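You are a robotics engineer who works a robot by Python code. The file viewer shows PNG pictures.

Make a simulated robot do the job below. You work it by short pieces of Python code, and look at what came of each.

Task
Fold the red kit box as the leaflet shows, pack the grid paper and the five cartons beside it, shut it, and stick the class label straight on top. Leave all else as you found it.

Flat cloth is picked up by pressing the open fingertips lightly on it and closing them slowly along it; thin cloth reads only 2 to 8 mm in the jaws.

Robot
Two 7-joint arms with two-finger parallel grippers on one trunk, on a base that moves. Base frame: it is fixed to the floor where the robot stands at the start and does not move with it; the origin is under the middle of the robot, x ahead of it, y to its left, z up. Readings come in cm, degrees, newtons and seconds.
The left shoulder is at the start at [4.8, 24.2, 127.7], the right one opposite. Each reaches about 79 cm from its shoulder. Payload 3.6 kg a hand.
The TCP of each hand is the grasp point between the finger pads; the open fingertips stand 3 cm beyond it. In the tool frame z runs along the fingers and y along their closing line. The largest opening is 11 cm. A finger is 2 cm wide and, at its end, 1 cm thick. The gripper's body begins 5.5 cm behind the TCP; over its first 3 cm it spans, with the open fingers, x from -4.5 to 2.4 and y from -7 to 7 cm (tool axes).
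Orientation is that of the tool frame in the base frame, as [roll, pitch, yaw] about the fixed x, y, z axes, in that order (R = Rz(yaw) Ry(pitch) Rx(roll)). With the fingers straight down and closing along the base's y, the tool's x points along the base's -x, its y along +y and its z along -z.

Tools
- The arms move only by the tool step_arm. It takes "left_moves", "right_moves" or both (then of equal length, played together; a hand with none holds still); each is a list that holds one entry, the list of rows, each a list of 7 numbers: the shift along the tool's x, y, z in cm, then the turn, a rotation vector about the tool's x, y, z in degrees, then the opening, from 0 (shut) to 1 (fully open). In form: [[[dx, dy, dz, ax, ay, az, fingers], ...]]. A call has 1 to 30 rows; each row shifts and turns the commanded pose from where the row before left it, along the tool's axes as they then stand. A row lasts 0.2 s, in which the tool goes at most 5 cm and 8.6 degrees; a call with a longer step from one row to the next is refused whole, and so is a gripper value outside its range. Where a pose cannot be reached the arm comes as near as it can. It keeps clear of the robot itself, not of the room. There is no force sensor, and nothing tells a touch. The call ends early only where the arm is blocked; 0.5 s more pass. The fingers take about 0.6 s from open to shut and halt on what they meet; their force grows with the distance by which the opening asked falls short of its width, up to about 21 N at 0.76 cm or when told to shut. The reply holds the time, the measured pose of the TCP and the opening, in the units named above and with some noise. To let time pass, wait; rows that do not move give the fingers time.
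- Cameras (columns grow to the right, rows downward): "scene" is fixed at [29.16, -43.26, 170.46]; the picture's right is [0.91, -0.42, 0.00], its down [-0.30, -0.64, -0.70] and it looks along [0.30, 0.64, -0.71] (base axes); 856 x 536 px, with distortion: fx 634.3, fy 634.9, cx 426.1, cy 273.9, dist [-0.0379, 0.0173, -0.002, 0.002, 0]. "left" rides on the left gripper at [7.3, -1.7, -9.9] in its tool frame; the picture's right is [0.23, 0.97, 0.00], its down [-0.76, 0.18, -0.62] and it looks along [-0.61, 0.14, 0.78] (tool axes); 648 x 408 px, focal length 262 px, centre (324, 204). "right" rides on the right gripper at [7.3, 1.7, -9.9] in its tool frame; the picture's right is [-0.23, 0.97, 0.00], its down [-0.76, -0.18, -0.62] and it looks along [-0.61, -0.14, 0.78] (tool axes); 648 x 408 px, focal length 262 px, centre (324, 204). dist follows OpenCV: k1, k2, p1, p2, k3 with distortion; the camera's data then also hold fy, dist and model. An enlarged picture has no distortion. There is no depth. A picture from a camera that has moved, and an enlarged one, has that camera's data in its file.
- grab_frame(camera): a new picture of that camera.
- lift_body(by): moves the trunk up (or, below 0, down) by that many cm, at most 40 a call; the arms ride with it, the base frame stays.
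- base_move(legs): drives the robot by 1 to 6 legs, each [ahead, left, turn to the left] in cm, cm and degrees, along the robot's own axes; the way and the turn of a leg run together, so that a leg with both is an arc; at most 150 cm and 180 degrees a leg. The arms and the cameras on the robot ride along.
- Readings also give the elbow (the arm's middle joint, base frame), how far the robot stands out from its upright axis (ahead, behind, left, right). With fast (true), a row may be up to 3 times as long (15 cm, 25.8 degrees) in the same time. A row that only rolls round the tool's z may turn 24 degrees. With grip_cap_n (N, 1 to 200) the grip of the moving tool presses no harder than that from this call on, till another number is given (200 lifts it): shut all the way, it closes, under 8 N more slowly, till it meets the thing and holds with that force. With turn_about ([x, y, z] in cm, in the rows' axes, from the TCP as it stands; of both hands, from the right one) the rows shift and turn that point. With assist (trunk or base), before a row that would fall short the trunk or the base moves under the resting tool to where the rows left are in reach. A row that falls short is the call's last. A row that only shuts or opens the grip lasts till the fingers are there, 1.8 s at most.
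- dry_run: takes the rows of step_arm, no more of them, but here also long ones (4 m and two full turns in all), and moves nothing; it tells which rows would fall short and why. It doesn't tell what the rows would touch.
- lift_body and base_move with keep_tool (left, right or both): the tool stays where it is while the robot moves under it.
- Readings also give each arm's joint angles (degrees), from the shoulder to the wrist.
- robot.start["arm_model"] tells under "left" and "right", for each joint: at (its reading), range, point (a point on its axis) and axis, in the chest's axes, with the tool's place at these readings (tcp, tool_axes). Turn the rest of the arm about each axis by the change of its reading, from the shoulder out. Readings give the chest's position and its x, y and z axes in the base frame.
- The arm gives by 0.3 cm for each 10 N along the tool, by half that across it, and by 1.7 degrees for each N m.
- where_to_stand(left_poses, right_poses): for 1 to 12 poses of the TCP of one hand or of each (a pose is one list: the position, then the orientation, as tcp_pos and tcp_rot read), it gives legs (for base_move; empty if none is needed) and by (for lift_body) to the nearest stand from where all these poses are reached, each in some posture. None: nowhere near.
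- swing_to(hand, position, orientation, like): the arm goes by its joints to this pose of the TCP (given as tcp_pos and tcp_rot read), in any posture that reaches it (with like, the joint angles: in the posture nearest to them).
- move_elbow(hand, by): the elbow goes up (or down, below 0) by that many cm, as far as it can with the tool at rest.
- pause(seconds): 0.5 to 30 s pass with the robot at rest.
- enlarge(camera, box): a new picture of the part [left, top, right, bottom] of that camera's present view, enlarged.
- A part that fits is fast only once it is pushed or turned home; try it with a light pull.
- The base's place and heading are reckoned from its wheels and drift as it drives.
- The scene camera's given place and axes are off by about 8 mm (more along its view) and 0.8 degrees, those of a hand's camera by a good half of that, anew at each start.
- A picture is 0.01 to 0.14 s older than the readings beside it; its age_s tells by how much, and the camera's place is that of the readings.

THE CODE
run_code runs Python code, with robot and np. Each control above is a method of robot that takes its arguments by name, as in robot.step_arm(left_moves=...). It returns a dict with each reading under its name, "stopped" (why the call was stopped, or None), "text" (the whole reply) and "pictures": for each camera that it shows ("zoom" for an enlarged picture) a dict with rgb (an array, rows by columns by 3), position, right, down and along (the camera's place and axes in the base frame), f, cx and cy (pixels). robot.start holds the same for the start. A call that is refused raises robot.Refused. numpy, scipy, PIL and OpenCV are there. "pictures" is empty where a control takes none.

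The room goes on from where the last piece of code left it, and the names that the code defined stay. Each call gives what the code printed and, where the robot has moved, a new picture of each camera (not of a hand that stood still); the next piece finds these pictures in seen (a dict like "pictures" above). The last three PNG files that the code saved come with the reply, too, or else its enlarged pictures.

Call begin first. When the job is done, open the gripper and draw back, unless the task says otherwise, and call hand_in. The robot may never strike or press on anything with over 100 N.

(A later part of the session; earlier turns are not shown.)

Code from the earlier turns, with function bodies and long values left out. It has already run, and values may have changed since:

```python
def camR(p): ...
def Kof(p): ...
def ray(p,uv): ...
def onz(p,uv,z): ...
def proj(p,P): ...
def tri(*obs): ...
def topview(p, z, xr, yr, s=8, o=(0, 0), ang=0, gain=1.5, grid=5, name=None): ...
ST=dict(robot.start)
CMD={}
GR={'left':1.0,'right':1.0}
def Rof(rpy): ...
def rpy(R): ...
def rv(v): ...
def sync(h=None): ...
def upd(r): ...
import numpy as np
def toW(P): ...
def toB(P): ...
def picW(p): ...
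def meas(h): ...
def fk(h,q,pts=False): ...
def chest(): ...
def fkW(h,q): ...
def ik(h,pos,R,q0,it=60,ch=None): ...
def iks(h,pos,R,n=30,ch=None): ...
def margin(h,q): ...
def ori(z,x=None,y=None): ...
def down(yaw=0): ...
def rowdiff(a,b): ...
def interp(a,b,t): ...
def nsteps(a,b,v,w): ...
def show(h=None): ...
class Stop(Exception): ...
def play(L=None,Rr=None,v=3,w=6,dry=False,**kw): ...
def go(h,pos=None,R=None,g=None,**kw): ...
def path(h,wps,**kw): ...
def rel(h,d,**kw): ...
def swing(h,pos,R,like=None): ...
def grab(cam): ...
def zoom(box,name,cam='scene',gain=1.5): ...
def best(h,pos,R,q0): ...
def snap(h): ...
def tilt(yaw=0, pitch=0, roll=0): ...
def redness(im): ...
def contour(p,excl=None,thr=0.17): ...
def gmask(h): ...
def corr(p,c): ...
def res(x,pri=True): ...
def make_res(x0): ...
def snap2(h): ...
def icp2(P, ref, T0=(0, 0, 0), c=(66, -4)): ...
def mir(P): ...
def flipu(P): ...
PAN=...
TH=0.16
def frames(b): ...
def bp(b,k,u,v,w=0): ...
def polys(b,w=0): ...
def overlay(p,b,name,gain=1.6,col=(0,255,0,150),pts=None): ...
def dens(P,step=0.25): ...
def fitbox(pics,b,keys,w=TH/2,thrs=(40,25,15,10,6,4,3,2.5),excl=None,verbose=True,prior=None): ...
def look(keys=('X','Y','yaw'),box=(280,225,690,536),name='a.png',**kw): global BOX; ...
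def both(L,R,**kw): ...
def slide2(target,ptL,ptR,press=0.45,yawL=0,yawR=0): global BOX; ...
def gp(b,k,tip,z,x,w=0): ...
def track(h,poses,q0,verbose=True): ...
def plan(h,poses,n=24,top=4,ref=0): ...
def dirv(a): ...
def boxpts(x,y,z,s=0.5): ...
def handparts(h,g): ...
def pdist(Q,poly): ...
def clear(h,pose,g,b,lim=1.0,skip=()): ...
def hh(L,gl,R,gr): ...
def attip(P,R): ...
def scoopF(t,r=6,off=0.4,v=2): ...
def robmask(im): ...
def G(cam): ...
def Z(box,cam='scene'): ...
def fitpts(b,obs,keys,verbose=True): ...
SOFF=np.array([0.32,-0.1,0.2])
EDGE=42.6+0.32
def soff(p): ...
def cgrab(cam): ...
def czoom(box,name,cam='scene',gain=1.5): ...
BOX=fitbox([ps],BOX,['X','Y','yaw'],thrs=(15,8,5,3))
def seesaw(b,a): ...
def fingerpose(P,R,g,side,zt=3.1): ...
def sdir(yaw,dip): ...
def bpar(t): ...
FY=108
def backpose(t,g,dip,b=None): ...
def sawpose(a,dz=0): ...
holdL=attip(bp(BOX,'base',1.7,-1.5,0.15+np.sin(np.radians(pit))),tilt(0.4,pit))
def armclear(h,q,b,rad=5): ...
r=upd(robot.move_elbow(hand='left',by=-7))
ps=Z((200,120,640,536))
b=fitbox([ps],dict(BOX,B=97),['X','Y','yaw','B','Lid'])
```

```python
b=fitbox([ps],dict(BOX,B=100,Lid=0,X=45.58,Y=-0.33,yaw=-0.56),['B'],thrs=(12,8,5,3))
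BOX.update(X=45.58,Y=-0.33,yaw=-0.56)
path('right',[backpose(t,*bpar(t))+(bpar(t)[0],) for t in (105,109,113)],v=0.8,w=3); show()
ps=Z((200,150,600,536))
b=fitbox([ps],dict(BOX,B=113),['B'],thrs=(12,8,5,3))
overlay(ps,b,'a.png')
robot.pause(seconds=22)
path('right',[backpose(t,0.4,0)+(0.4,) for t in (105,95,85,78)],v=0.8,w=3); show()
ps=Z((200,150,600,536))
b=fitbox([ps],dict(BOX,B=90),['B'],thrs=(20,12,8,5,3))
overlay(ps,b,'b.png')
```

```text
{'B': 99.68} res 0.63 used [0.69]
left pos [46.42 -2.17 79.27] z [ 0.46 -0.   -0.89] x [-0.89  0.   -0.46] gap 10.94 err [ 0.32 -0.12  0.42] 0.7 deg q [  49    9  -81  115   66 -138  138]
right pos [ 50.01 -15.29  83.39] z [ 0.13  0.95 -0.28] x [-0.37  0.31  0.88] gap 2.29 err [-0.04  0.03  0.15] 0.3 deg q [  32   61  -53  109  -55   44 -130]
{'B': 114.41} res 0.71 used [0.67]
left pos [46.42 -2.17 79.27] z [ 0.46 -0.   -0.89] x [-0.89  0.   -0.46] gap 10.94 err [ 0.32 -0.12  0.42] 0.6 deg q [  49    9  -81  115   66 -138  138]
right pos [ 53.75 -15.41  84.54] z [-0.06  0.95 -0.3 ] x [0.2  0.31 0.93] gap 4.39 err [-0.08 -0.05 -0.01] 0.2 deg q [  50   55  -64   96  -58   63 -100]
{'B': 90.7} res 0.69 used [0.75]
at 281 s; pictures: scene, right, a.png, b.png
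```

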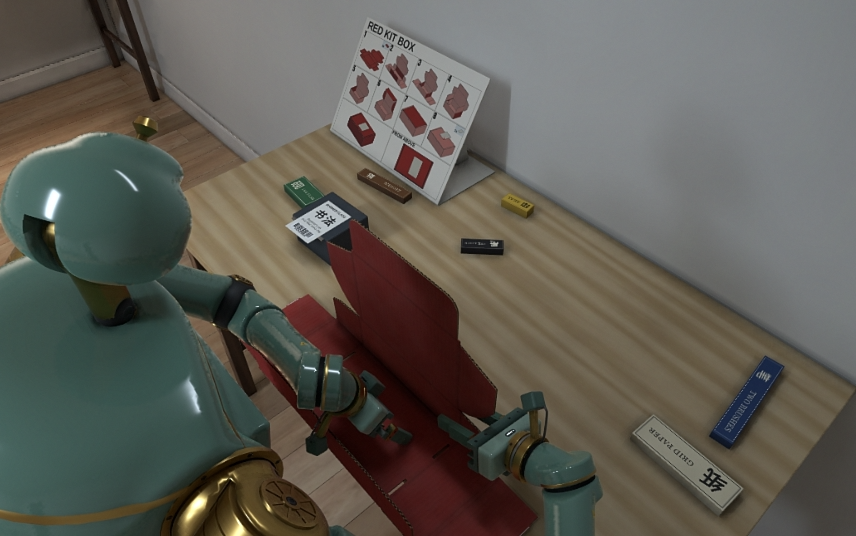

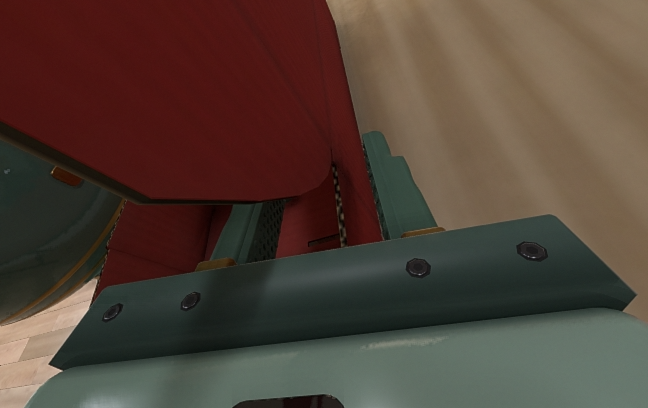

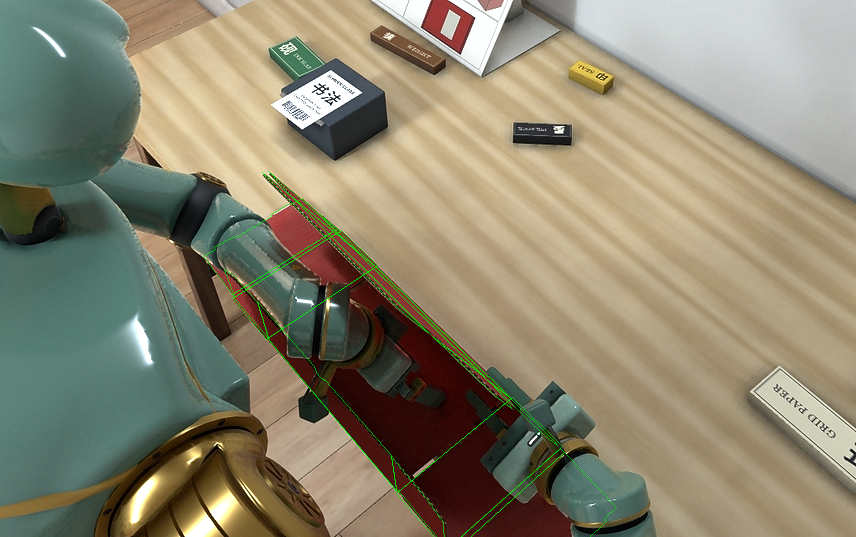

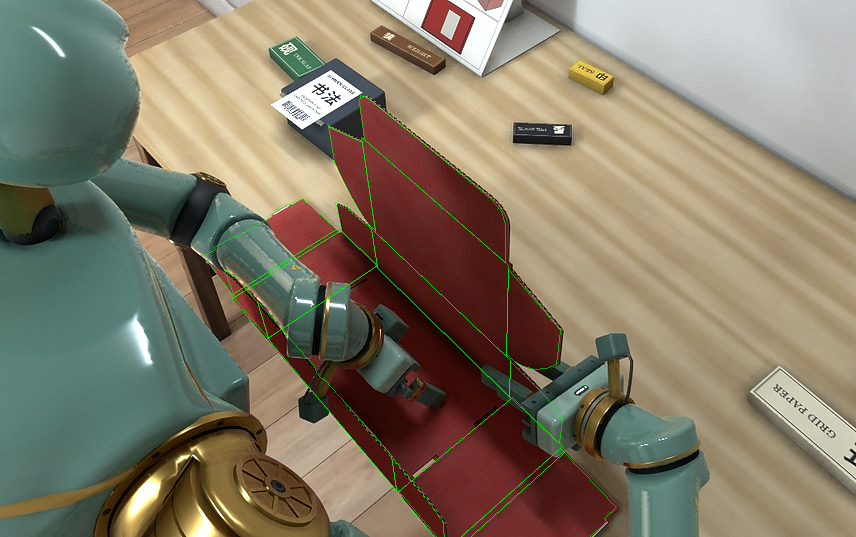

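```python
BOX['B']=90.7
go('right',CMD['right'][0]-10*np.array(dirv(FY))+[0,0,2],v=1.5)
def pushpose(h,b,k,uv,R,g=0,side=-1,gap=0,parts=('f+','f-'),ref=(0,0,3.1)):
    """hand ref point over panel point uv, on the outside (side=-1) or inside(+1) just touching"""
    Rp,t=frames(b)[k];P=Rp@np.array([uv[0],uv[1],0.])+t;pos=P-R@np.array(ref,float)
    D=handparts(h,g);W=np.vstack([D[x] for x in parts])@R.T+pos;Q=(W-t)@Rp
    m=pdist(np.c_[Q[:,:2],np.zeros(len(Q))],PAN[k][3])<1e-6
    d=(-side*Q[m,2]).max()+TH/2+gap
    return pos+Rp[:,2]*side*d,R
def earpose(h,k,t,gap=0,r=6.0,zz=3.5,yaw=None):
    su=1 if k[0]=='B' else -1;sv=1 if k[1]=='L' else -1
    R=ori(sdir((-90*sv if yaw is None else yaw),25),x=[0,0,1])
    return pushpose(h,dict(BOX,**{k:t}),k,(su*(8.75+zz),sv*(13.13+r)),R,gap=gap)
hl=(holdL[0]+[0,3.5,0],holdL[1])
for k in ('BR','FR'):
  for t in (0,30,60,90,115):
    pz=earpose('right',k,t);bb=dict(BOX,**{k:t});print(k,t,pz[0],clear('right',pz,0,bb,1.5,skip=[k]),clear('left',hl,1,bb,1.5,skip=['base']),hh(hl,1,pz,0))
track('right',[earpose('right',k,t) for k in ('BR','FR') for t in (0,60,115)],ST['right_joint angles']);
```

```text
BR 0 [ 55.74 -22.37  80.91] {} {'f+:table': 0.2, 'f-:table': 0.2, 'cam:F': 0.4} 15.5
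BR 30 [ 52.1  -22.1   80.87] {} {'f+:table': 0.2, 'f-:table': 0.2, 'cam:F': 0.4} 13.8
BR 60 [ 49.39 -20.12  80.83] {} {'f+:table': 0.2, 'f-:table': 0.2, 'cam:F': 0.4} 11.3
BR 90 [ 48.15 -16.81  80.82] {} {'f+:table': 0.2, 'f-:table': 0.2, 'cam:F': 0.4} 7.9
BR 115 [ 48.36 -14.57  80.82] {} {'f+:table': 0.2, 'f-:table': 0.2, 'cam:F': 0.4} 5.7
FR 0 [ 34.94 -22.17  80.89] {} {'f+:table': 0.2, 'f-:table': 0.2, 'cam:F': 0.4} 14.9
FR 30 [ 38.64 -21.98  80.89] {} {'f+:table': 0.2, 'f-:table': 0.2, 'cam:F': 0.4} 13.4
FR 60 [ 41.38 -20.05  80.89] {} {'f+:table': 0.2, 'f-:table': 0.2, 'cam:F': 0.4} 11.1
FR 90 [ 42.7  -16.75  80.89] {} {'f+:table': 0.2, 'f-:table': 0.2, 'cam:F': 0.4} 7.9
FR 115 [ 42.53 -14.5   80.89] {} {'f+:table': 0.2, 'f-:table': 0.2, 'cam:F': 0.4} 5.7
0 [  49   58  -62   87  -62   69 -117] e 0.0 elbow [ 30.65 -49.23  99.64] wrist [ 55.76 -39.59  88.94]
1 [  41   65  -62  103  -60   56 -112] e 0.0 elbow [ 26.98 -51.31 100.7 ] wrist [ 49.4  -37.33  88.87]
2 [  42   60  -65  108  -66   47 -100] e 0.0 elbow [ 28.3  -49.97  99.07] wrist [ 48.37 -31.79  88.85]
3 [  17   84  -60  123  -41   40 -132] e 0.0 elbow [ 20.06 -55.03 108.2 ] wrist [ 34.95 -39.38  88.93]
4 [  27   74  -58  117  -55   46 -115] e 0.0 elbow [ 22.47 -53.56 103.57] wrist [ 41.39 -37.27  88.93]
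5 [ 33  66 -63 119 -67  40 -98] e 0.0 elbow [ 24.92 -51.69 100.25] wrist [ 42.54 -31.72  88.92]
at 283 s; pictures: scene, right
```

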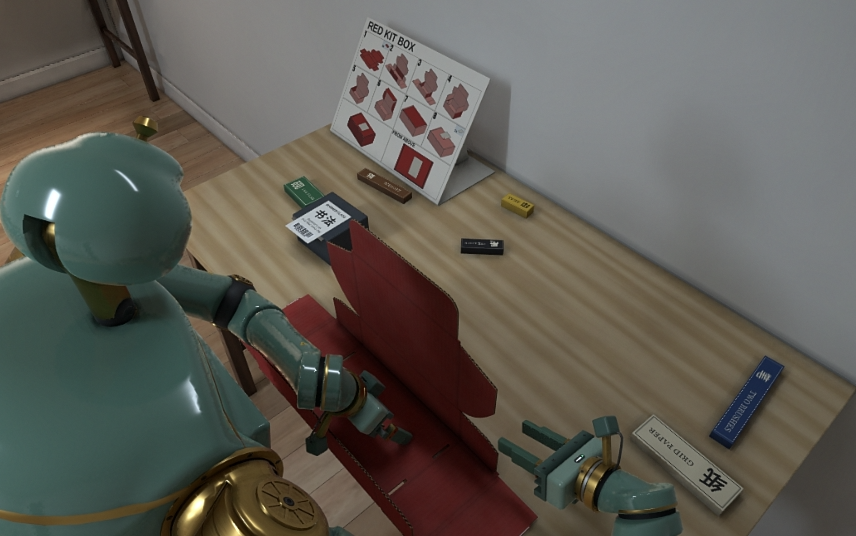

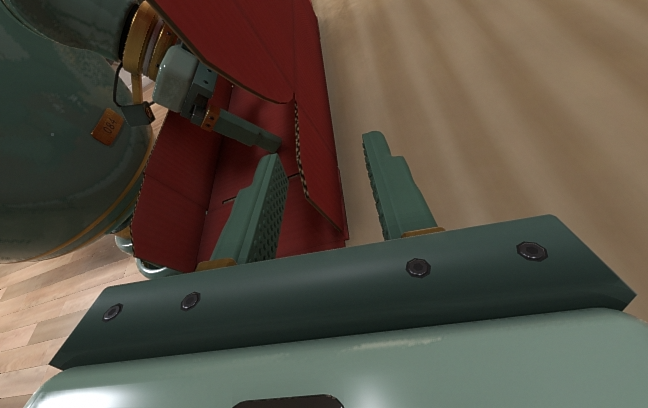

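```python
print(clear('left',meas('left'),1,dict(BOX,BR=115,FR=115),1.5,skip=['base']))
p0=earpose('right','BR',0,gap=1.5)
path('right',[(p0[0]+[0,-5,1],p0[1],0.0),p0])
path('right',[earpose('right','BR',t) for t in (0,15,30,45,60,75,90,102,113)],v=0.8); show()
pr=G('right'); ps=Z((330,330,560,536)); overlay(ps,dict(BOX,BR=113),'a.png',gain=2.5)
robot.pause(seconds=24)
path('right',[earpose('right','BR',t) for t in (100,85,70)],v=1); rel('right',[0,-5,1])
pr=G('right'); overlay(pr,dict(BOX,BR=90),'b.png',gain=2)
ps=Z((330,330,560,536)); overlay(ps,dict(BOX,BR=90),'c.png',gain=2.5)
```

```text
{'f+:table': 0.1, 'f-:FR': 0.5, 'f-:BR': 0.7, 'f-:table': 0.1, 'cam:F': 0.1}
left pos [46.28 -2.13 79.36] z [ 0.46  0.   -0.89] x [-0.89  0.   -0.46] gap 10.95 err [ 0.18 -0.09  0.51] 0.4 deg q [  49    9  -81  116   66 -138  138]
right pos [ 48.22 -14.89  80.94] z [-0.    0.91 -0.42] x [0.   0.42 0.91] gap 0.0 err [-0.09 -0.14  0.12] 0.2 deg q [  42   61  -65  109  -65   47 -101]
at 316 s; pictures: scene, right, a.png, b.png, c.png
```

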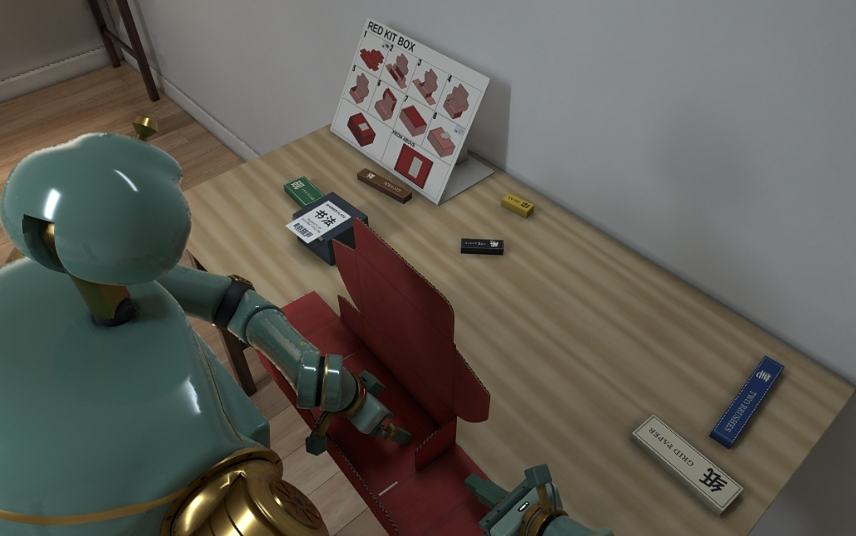

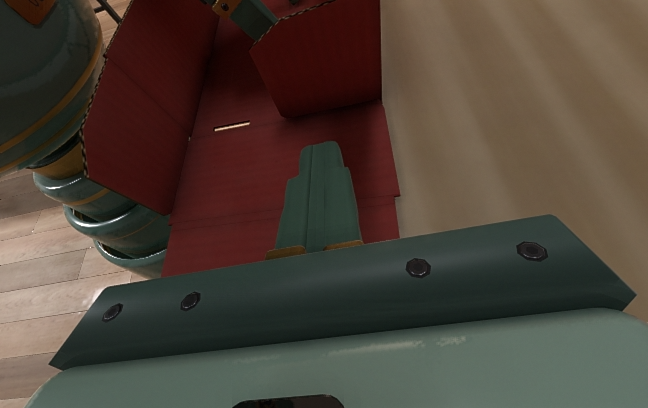

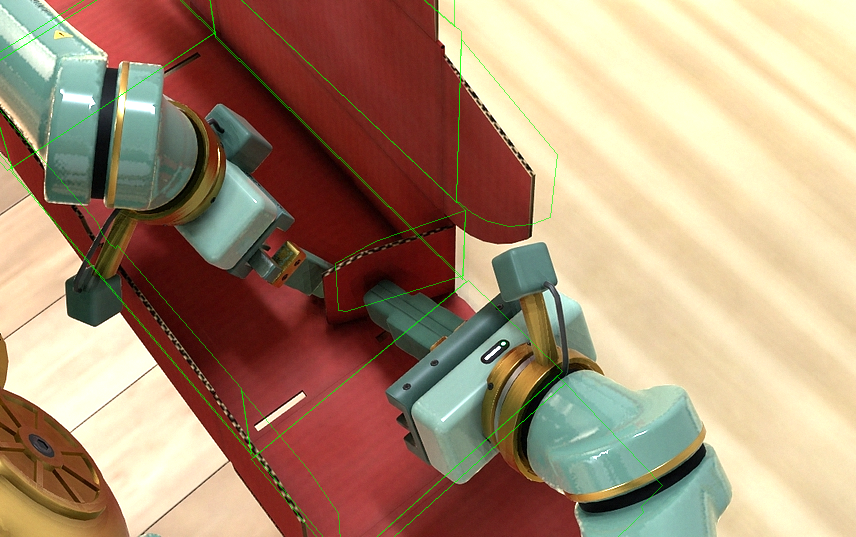

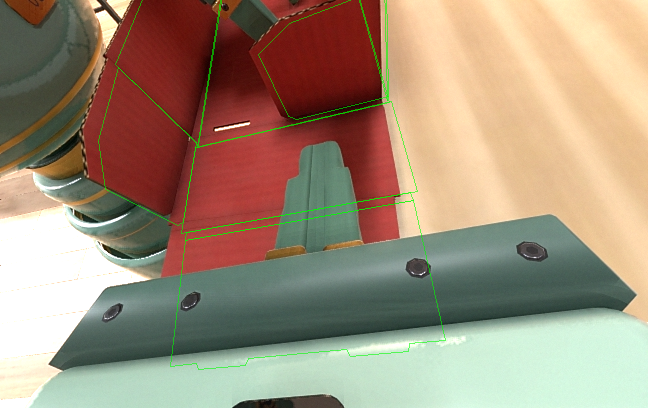

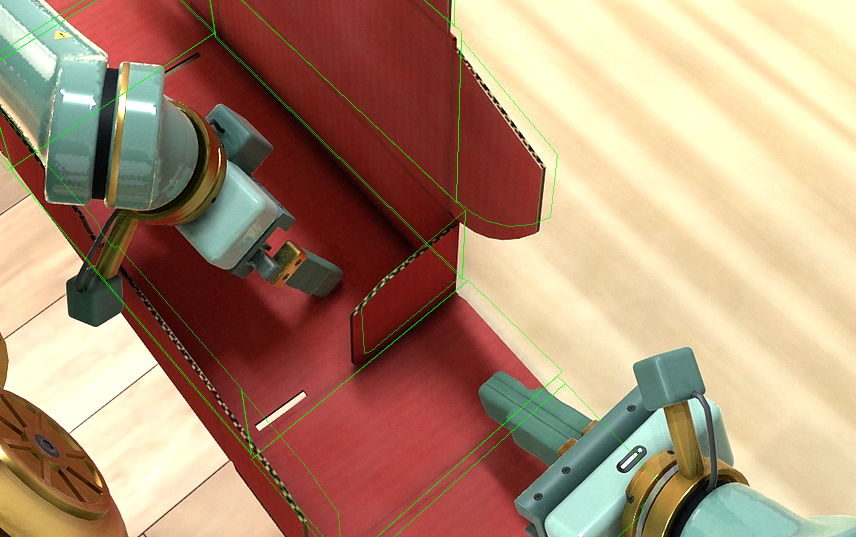

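```python
ps=Z((200,190,600,536)); ps2=Z((330,330,560,536)); pr=G('right')
b=fitbox([ps,ps2,pr],dict(BOX,BR=90,yaw=-4),['X','Y','yaw','B','F','BR','Lid'],thrs=(15,10,6,4,3),w=0)
overlay(ps,b,'a.png',gain=2);overlay(pr,b,'b.png',gain=2); BOX=b
```

```text
{'X': 45.52, 'Y': 0.34, 'yaw': -3.35, 'B': 87.57, 'F': 85.89, 'BR': 87.0, 'Lid': 4.3} res 0.75 used [0.5, 0.23, 0.75]
at 316 s; pictures: a.png, b.png
```

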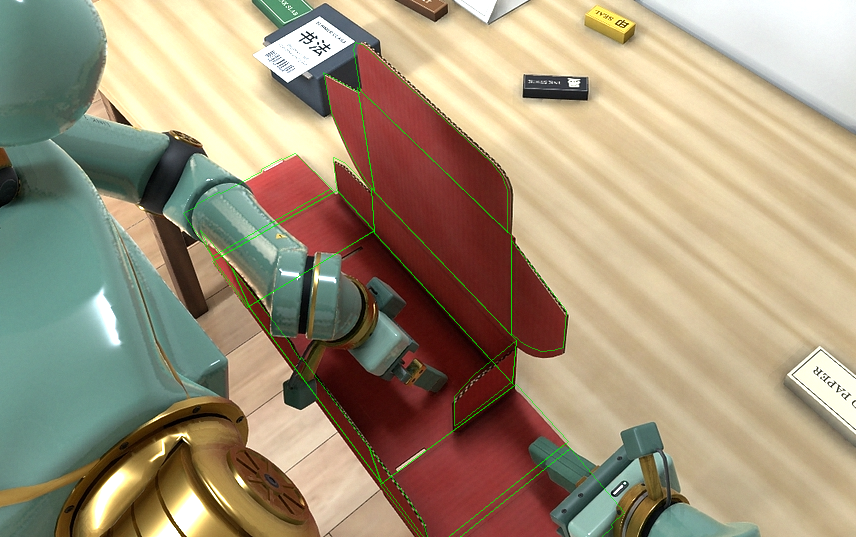

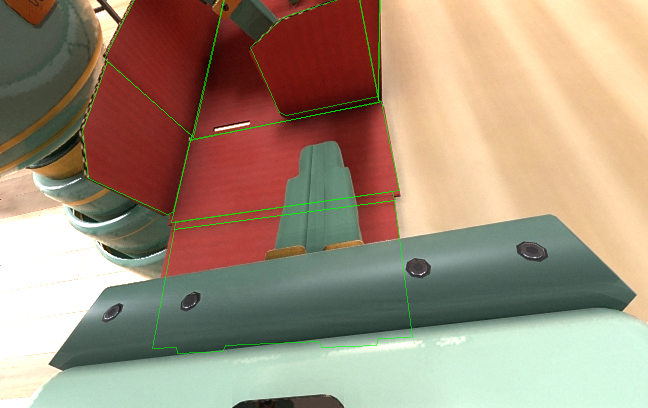

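```python
rel('left',[0,0,-0.25],v=0.3,check=False)
BOX['F']=88
p0=earpose('right','FR',0,gap=1.5)
rel('right',[0,-7,0.5])
path('right',[(p0[0]+[0,-7,1],p0[1],0.0),p0])
path('right',[earpose('right','FR',t) for t in (0,15,30,45,60,75,90,102,113)],v=0.8); show()
pr=G('right'); ps=Z((330,330,560,536)); overlay(ps,dict(BOX,FR=113),'a.png',gain=2.5)
robot.pause(seconds=24)
path('right',[earpose('right','FR',t) for t in (100,85,70)],v=1); rel('right',[3,-7,1])
ps=Z((200,190,600,536)); pr=G('right')
b=fitbox([ps,pr],dict(BOX,FR=90,yaw=-1),['X','Y','yaw','B','F','BR','FR','Lid'],thrs=(15,10,6,4,3),w=0)
overlay(ps,b,'b.png',gain=2);overlay(pr,b,'c.png',gain=2)
```

```text
left pos [46.32 -2.16 79.35] z [ 0.46  0.   -0.89] x [-0.89 -0.   -0.46] gap 10.95 err [ 0.22 -0.11  0.75] 0.4 deg q [  49    9  -81  115   65 -138  138]
right pos [ 41.64 -13.84  81.21] z [-0.    0.91 -0.42] x [-0.    0.42  0.91] gap 0.0 err [-0.17 -0.04  0.12] 0.3 deg q [ 40  67 -72 120 -64  36 -98]
{'X': 45.59, 'Y': 0.18, 'yaw': -3.07, 'B': 88.2, 'F': 86.84, 'BR': 88.67, 'FR': 93.91, 'Lid': 3.51} res 0.70 used [0.57, 0.77]
at 352 s; pictures: scene, right, a.png, b.png, c.png
```

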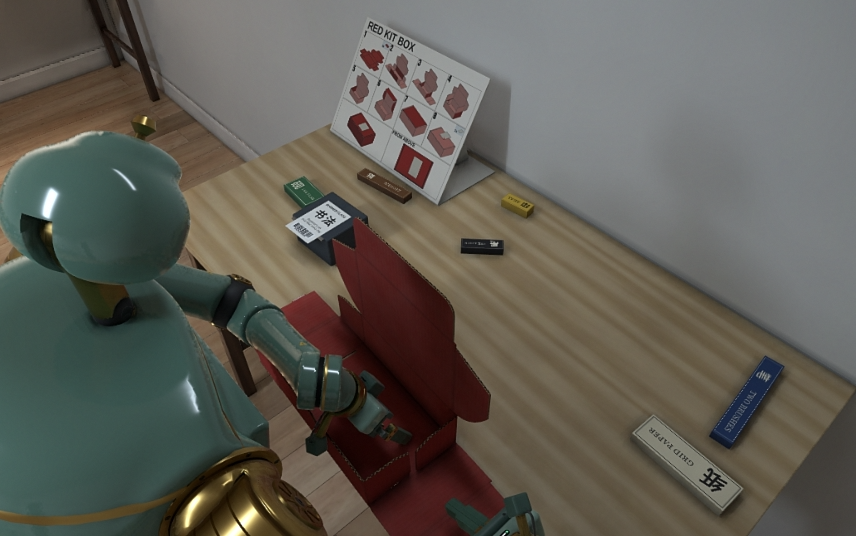

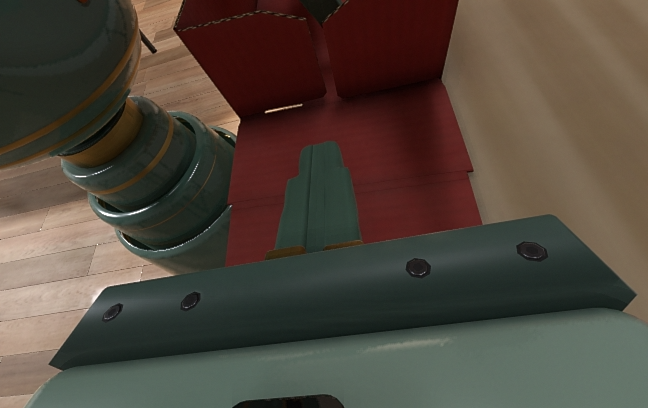

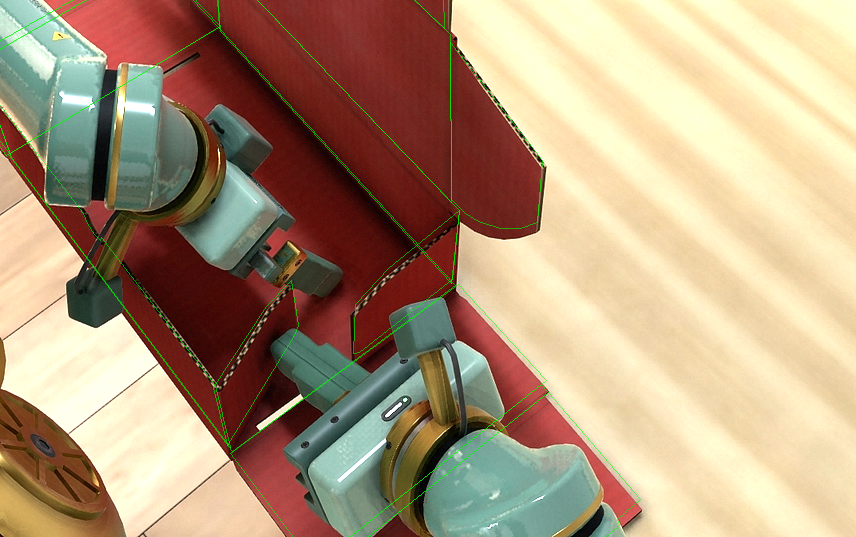

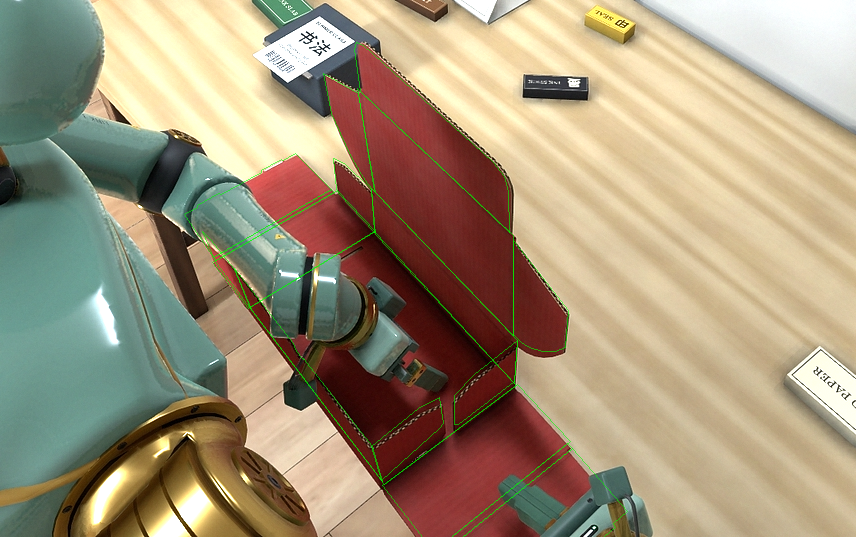

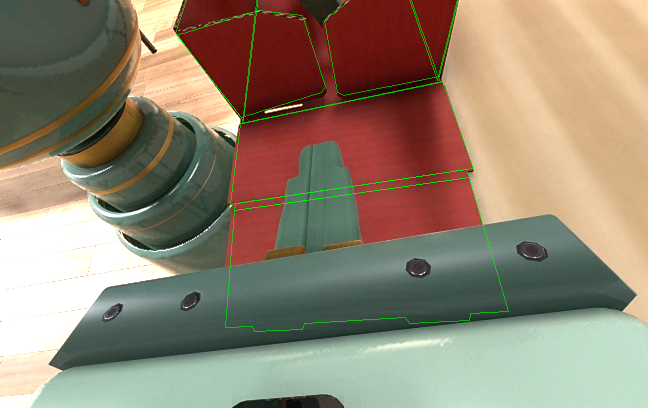

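```python
BOX=b
rel('left',[0,0,1.2],v=0.5); rel('left',[0,0,12],v=2)
path('left',[([43,12,96],tilt(0,15)),([48,30,98],tilt(0,10)),([56,38,97],tilt(0,8))]); show('left')
robot.pause(seconds=0.5)
pa=czoom((220,0,440,230),'a.png','left',1.5)
pb=czoom((275,165,395,270),'b.png')
```

```text
Traceback (most recent call last):
  File "code45", line 3, in <module>
    path('left',[([43,12,96],tilt(0,15)),([48,30,98],tilt(0,10)),([56,38,97],tilt(0,8))]); show('left')
    ~~~~^^^^^^^^^^^^^^^^^^^^^^^^^^^^^^^^^^^^^^^^^^^^^^^^^^^^^^^^^^^^^^^^^^^^^^^^^^^^^^^^^
Stop: precheck left row 4/16 e=2.0 q=[  85.   34.  -73.  142.  128. -141.  160.] pos=[43. 12. 96.]
at 355 s; pictures: scene, left
```

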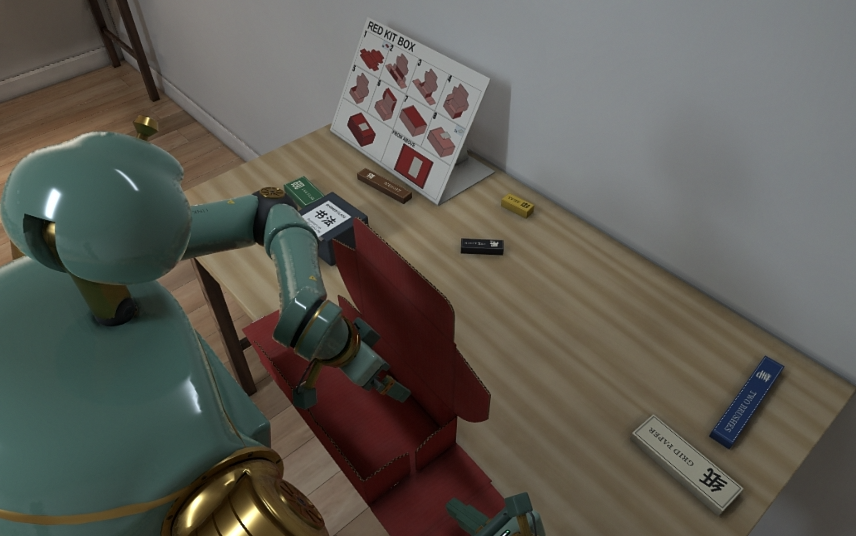

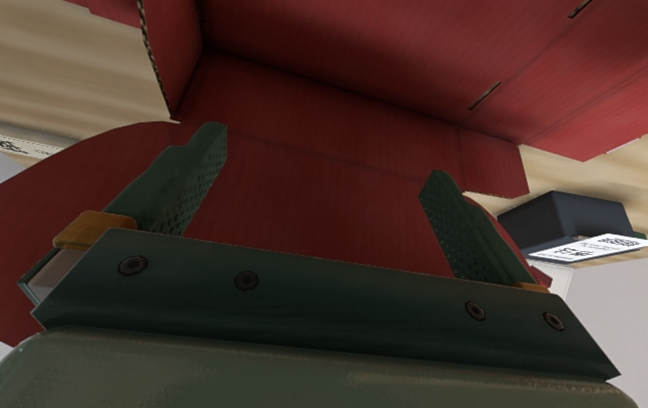

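```python
go('left',CMD['left'][0]+[0,0,1],tilt(0,5))
r=upd(robot.base_move(legs=[[-9,0,0]])); print(r['robot x, y, heading'],r['stands out']); sync()
path('left',[([42,12,96],tilt(0,5)),([46,30,98],tilt(0,10)),([56,38,97],tilt(0,8))]); show('left')
robot.pause(seconds=0.5)
pa=czoom((220,0,440,230),'a.png','left',1.5)
pb=czoom((275,165,395,270),'b.png')
```

```text
[0.16, 0.19, 17.2] [45.8, 29.6, 32.6, 60.9]
left pos [55.68 38.   97.09] z [ 0.14 -0.   -0.99] x [-0.99 -0.   -0.14] gap 10.94 err [-0.32  0.    0.09] 0.2 deg q [  73   53  -44   91  117 -132   75]
at 362 s; pictures: scene, right, left, a.png, b.png
```

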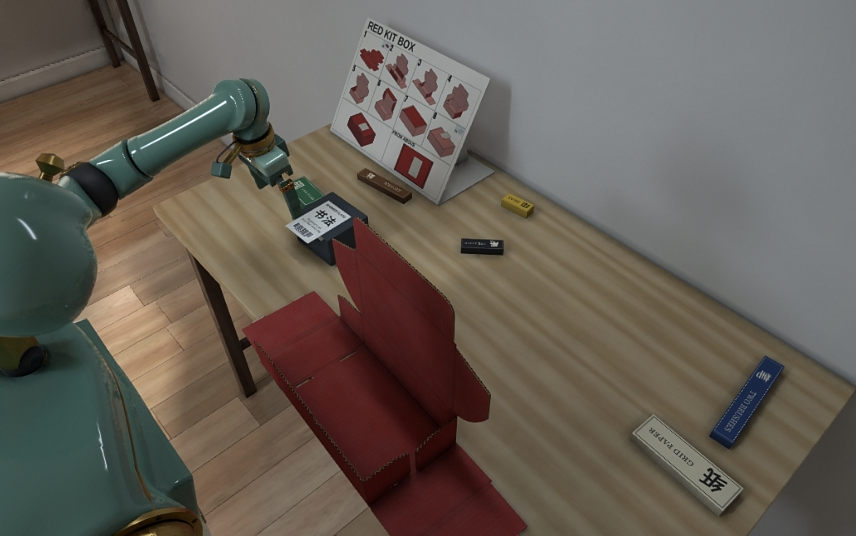

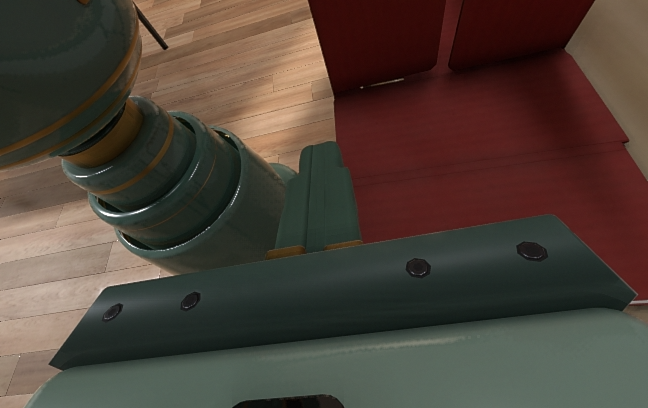

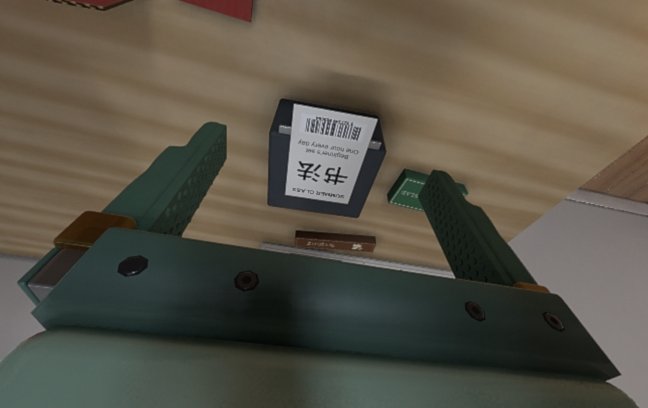

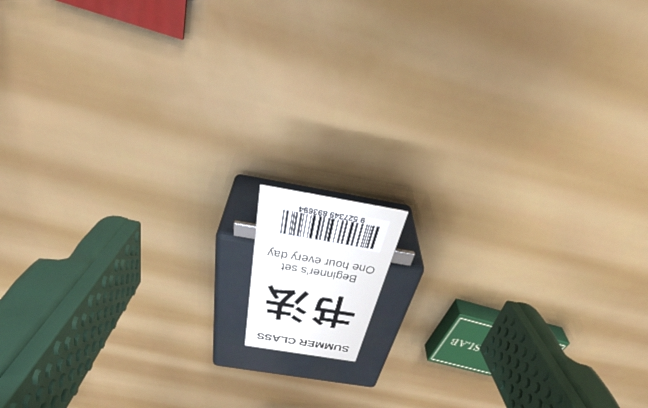

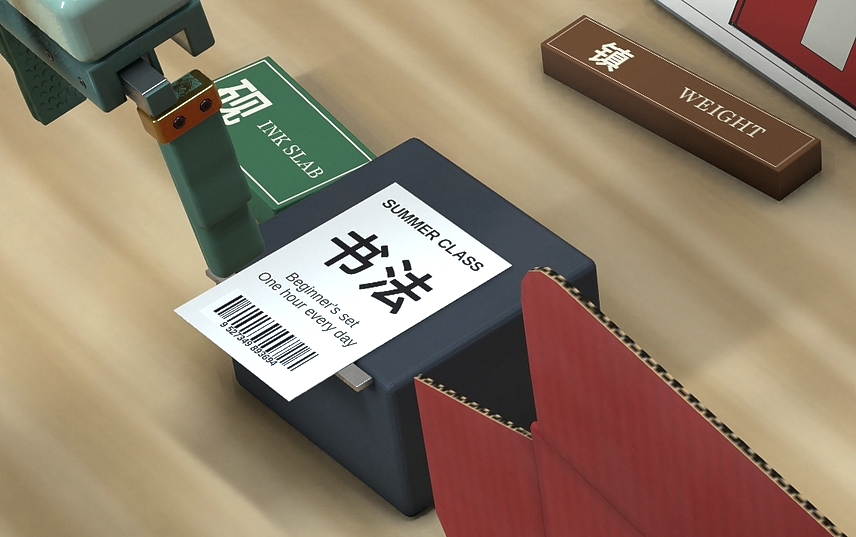

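```python
LAB=[]
for a,b_ in (((259,184),(289,401)),((408,211),(174,311)),((355,361),(397,183)),((245,345),(511,266))):
    X,e=tri((pa,a),(pb,b_));LAB.append(X);print(X,e)
LAB=np.array(LAB)
def prclear(h,pose,g):
    W=np.vstack(list(handparts(h,g).values()))@pose[1].T+pose[0]
    o=[]
    for lo,hi in (([LAB[:,0].min(),LAB[:,1].min(),LAB[:,2].min()-.3],LAB.max(0)+[0,0,.3]),([61.8,33.3,76],[73.5,45.5,LAB[:,2].max()])):
        o.append(np.linalg.norm(np.maximum(0,np.maximum(np.array(lo)-W,W-np.array(hi))),axis=1).min())
    return round(float(min(o)),1)
ps=Z((220,190,600,536)); pr=G('right')
b=fitbox([ps],BOX,['X','Y','yaw','B','F','BR','FR','Lid'],thrs=(8,5,4,3),w=0)
br=fitbox([pr],b,['X','Y','yaw'],thrs=(8,5,4,3),w=0)
BOX=b
def earpose(h,k,t,gap=0,r=6.0,zz=3.5,yaw=None,dip=25):
    su=1 if k[0]=='B' else -1;sv=1 if k[1]=='L' else -1
    R=ori(sdir((-90*sv if yaw is None else yaw),dip),x=[0,0,1])
    return pushpose(h,dict(BOX,**{k:t}),k,(su*(8.75+zz),sv*(13.13+r)),R,gap=gap)
pit=14;holdR=attip(bp(BOX,'base',1.2,0,0.15+np.sin(np.radians(pit))),tilt(BOX['yaw'],pit))
print(clear('right',holdR,1,dict(BOX,BL=115,FL=115),2))
for t in (0,30,60,90,115):
    pz=earpose('left','BL',t,gap=1.2*(t==0),yaw=-85,dip=36);bb=dict(BOX,BL=t);print(t,pz[0],clear('left',pz,0,bb,1.5,skip=['BL']),prclear('left',pz,0),hh(pz,0,holdR,1))
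Qs=plan('left',[earpose('left',k,t,yaw=-85,dip=36) for k in ('BL','FL') for t in (0,60,115)])
Qr=plan('right',[holdR],n=12)
```

```text
[58.52 35.21 83.85] [0.12, 0.12]
[58.13 42.85 83.8 ] [0.12, 0.12]
[69.77 43.56 83.59] [0.09, 0.09]
[70.02 35.88 83.73] [0.08, 0.08]
{'X': 45.28, 'Y': -0.02, 'yaw': -3.67, 'B': 90.08, 'F': 88.8, 'BR': 88.25, 'FR': 91.06, 'Lid': 0.3} res 0.59 used [0.96]
{'X': 45.62, 'Y': 0.05, 'yaw': -3.93} res 0.44 used [0.63]
{'f+:base': 0.2, 'f+:table': 0.2, 'f-:base': 0.2, 'f-:table': 0.2, 'cam:F': 1.9}
0 [58.25 20.8  81.41] {} 1.8 14.8
30 [53.06 20.94 81.4 ] {} 2.7 12.0
60 [50.28 19.32 81.4 ] {} 5.6 9.5
90 [48.69 16.22 81.39] {} 8.1 6.1
115 [48.7  13.7  81.39] {'body:DL': 1.3} 9.1 3.7
m 25 [  50   36  -38   70 -105   88 -105] [  3  61 -17 118 -95  66 -89] [  27   46  -33  110 -109   71  -77] elbow [27.28 41.24 94.8 ] [17.37 45.48 92.27]
m 25 [ 47  33 -29  69 123 -94 130] [  1  57 -12 118 120 -72 130] [ 24  43 -29 110 109 -75 143] elbow [26.99 39.75 93.27] [16.81 44.52 91.14]
m 25 [ 48  33 -29  69 123 -94 130] [  1  57 -13 118 120 -71 129] [ 25  44 -30 110 109 -74 143] elbow [27.01 39.87 93.38] [16.9  44.69 91.32]
m 25 [  47   33  -29   69 -114   94 -106] [  -1   51   -7  118 -106   79  -91] [  22   40  -25  110 -117   80  -81] elbow [27.   39.83 93.35] [16.15 43.14 89.75]
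m 21 [  93   10 -110   99 -142   87 -104] [  93   10 -110   99 -142   87 -104] [  93   10 -110   99 -142   87 -104] elbow [ 39.79 -26.84 108.04] [ 39.79 -26.84 108.04]
at 362 s; pictures: 240_zoom.png
```

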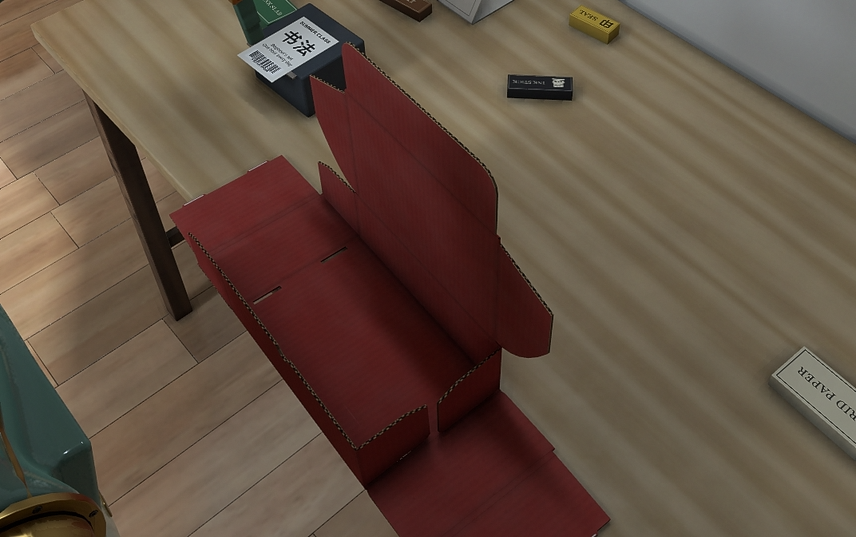

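```python
def checkpath(h,wps,b=None,skip=(),lim=1.5,start=None):
    b=b or BOX;cur=start or CMD[h];g=GR[h];o={};q=np.array(ST[h+'_joint angles'],float);em=0
    for wp in wps:
        tg=(cur[0] if wp[0] is None else np.array(wp[0],float),cur[1] if wp[1] is None else wp[1]);g2=g if len(wp)<3 or wp[2] is None else wp[2]
        n=nsteps(cur,tg,2,10)
        for j in range(1,n+1):
            pz=interp(cur,tg,j/n);gg=g+(g2-g)*j/n
            c=clear(h,pz,gg,b,lim,skip);pc=prclear(h,pz,gg)
            if pc<lim+1:c['printer']=pc
            oh='left' if h=='right' else 'right'
            d=hh(pz,gg,CMD[oh],GR[oh]) if h=='left' else hh(CMD[oh],GR[oh],pz,gg)
            if d<4:c['hand']=d
            q,e=ik(h,pz[0],pz[1],q,it=25);em=max(em,e)
            for k,v in armclear(h,q,b,4.5).items():
                if v<2:c['arm:'+k]=v
            for k,v in c.items(): o[k]=min(o.get(k,9),v)
        cur=tg;g=g2
    print(h,'clear',o,'ik %.1f'%em,np.round(q).astype(int));return o
SOFF+=[0.25,0.05,-0.1]; BOX['X']+=0.25; EDGE+=0.25
holdR=attip(bp(BOX,'base',1.2,-0.5,0.15+np.sin(np.radians(pit))),tilt(BOX['yaw'],pit))
W=[([36,-26,92],None,0.5),([41,-20,94],tilt(-90,0)@rv([0,0,0])),(holdR[0]+[-1,0,13],holdR[1],1.0),(holdR[0]+[0,0,1],holdR[1])]
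checkpath('right',W)
W2=[([36,-26,92],None,0.5),(holdR[0]+[-3,-10,14],holdR[1],1.0),(holdR[0]+[-1,0,13],holdR[1],1.0),(holdR[0]+[0,0,1],holdR[1])]
checkpath('right',W2)
p0=earpose('left','BL',0,gap=1.0,yaw=-85,dip=36)
WL=[(p0[0]+[-3,10,12],p0[1],0.0),(p0[0]+[0,5,5],p0[1]),p0]
checkpath('left',WL)
```

```text
right clear {'f+:base': 1.2, 'f+:table': 1.2, 'f-:base': 1.2, 'f-:table': 1.2} ik 0.0 [  86   13 -101  101 -150   96 -112]
right clear {'f+:base': 1.2, 'f+:table': 1.2, 'f-:base': 1.2, 'f-:table': 1.2} ik 0.0 [  82   14  -96  101 -155  101 -117]
left clear {'printer': 1.8, 'f+:BL': 1.1} ik 0.0 [ 58  39 -52  65 135 -81 121]
at 362 s; pictures: none, as the robot has not moved
```

```python
path('right',W2); go('right',holdR[0]+[0,0,-0.75],v=0.5); show('right')
path('left',WL,v=2)
path('left',[earpose('left','BL',t,yaw=-85,dip=36) for t in (0,15,30,45,60,75,90,102,113)],v=0.8); show()
pl=G('left'); overlay(pl,dict(BOX,BL=113),'a.png',gain=2.5)
robot.pause(seconds=24)
path('left',[earpose('left','BL',t,yaw=-85,dip=36) for t in (100,85,70)],v=1); rel('left',[-3,7,1])
ps=Z((200,190,600,536)); pl=G('left')
b=fitbox([ps,pl],dict(BOX,BL=90),['X','Y','yaw','B','BL','Lid'],thrs=(15,10,6,4,3),w=0)
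overlay(ps,b,'b.png',gain=2);overlay(pl,b,'c.png',gain=2)
```

```text
right pos [45.78 -0.81 79.43] z [ 0.24 -0.02 -0.97] x [-0.97  0.06 -0.24] gap 10.97 err [-0.16 -0.26  0.7 ] 0.0 deg q [  88   12 -105  100 -148   92 -109]
left pos [48.68 13.89 81.44] z [ 0.07 -0.81 -0.59] x [ 0.05 -0.59  0.81] gap 0.01 err [-0.24  0.    0.05] 0.3 deg q [ 48  48 -55  97 119 -61 133]
right pos [45.8  -0.8  79.43] z [ 0.24 -0.02 -0.97] x [-0.97  0.06 -0.24] gap 10.97 err [-0.15 -0.26  0.7 ] 0.0 deg q [  88   12 -105  100 -148   92 -109]
{'X': 45.55, 'Y': 0.07, 'yaw': -3.81, 'B': 90.65, 'BL': 93.02, 'Lid': 0.17} res 0.44 used [0.82, 0.47]
at 409 s; pictures: scene, right, left, a.png, b.png, c.png
```

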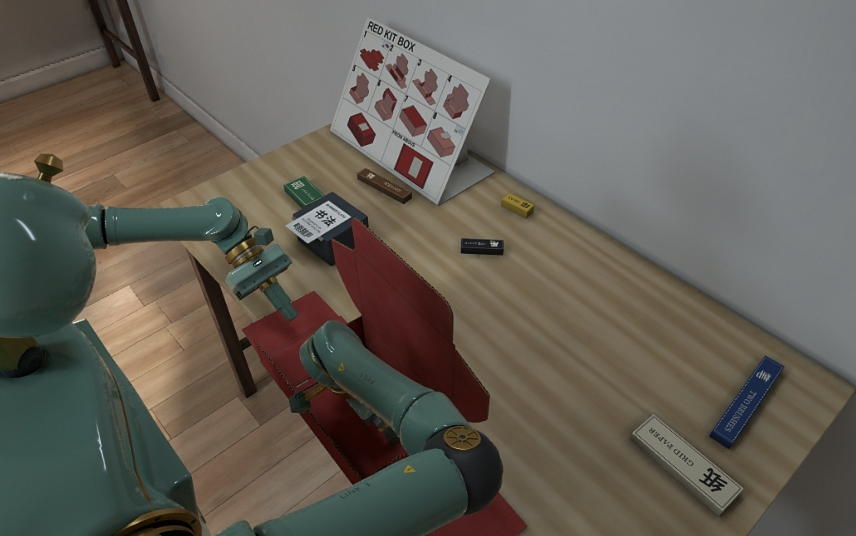

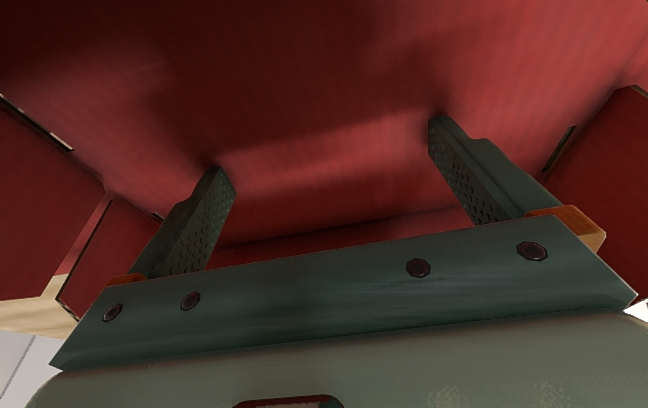

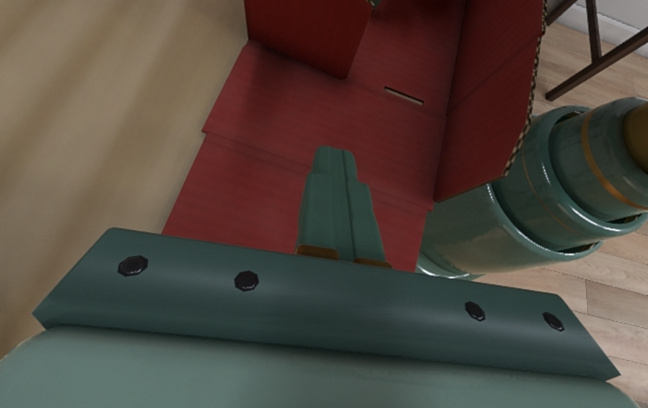

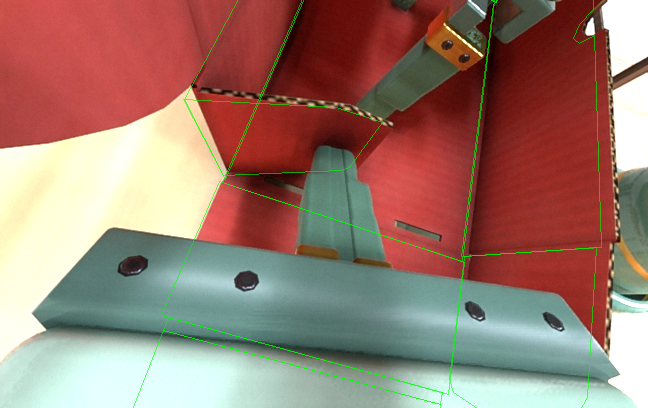

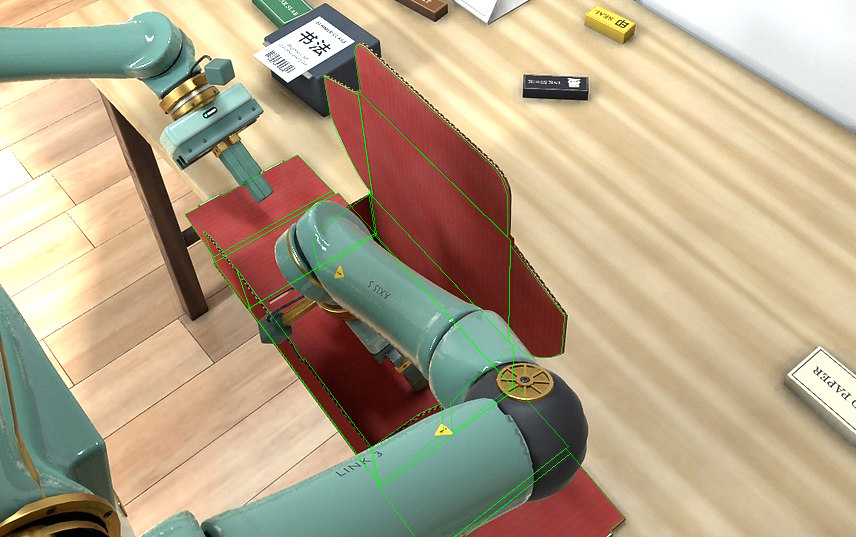

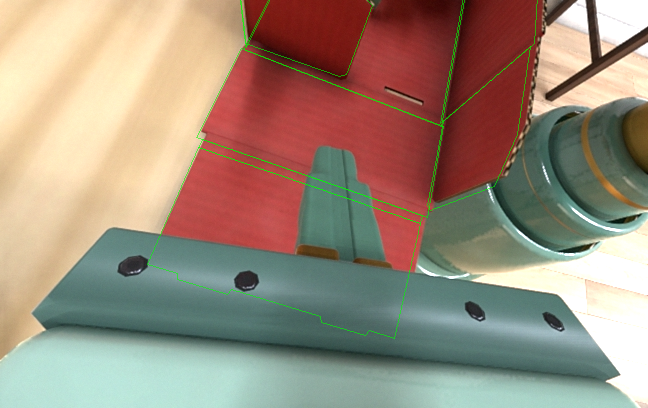

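```python
BOX=b; BOX['X']-=0.1
p0=earpose('left','FL',0,gap=1.5,yaw=-90,dip=30)
WL=[(CMD['left'][0]+[0,4,0],None),(p0[0]+[0,8,1],p0[1]),p0]
checkpath('left',WL)
path('left',WL,v=2)
path('left',[earpose('left','FL',t,yaw=-92,dip=30) for t in (0,15,30,45,60,75,90,102,112)],v=0.8); show()
robot.pause(seconds=24)
path('left',[earpose('left','FL',t,yaw=-92,dip=30) for t in (100,85,70)],v=1); rel('left',[2,7,2])
ps=Z((200,190,600,536)); pl=G('left')
b=fitbox([ps,pl],dict(BOX,FL=90),['X','Y','yaw','B','F','BL','FL','Lid'],thrs=(15,10,6,4,3),w=0)
overlay(pl,b,'c.png',gain=2)
```

```text
left clear {} ik 0.0 [ 22  73 -46 114 142 -54 101]
left pos [43.21 14.6  81.42] z [-0.03 -0.86 -0.5 ] x [-0.02 -0.5   0.86] gap 0.01 err [-0.21 -0.08  0.17] 0.3 deg q [ 41  53 -53 103 130 -62 121]
right pos [45.8  -0.78 79.43] z [ 0.24 -0.02 -0.97] x [-0.97  0.06 -0.24] gap 10.95 err [-0.14 -0.23  0.7 ] 0.1 deg q [  88   12 -105  100 -148   92 -109]
{'X': 45.55, 'Y': 0.08, 'yaw': -3.79, 'B': 90.88, 'F': 89.59, 'BL': 94.06, 'FL': 95.08, 'Lid': -0.21} res 0.49 used [0.8, 0.58]
at 444 s; pictures: scene, left, c.png
```

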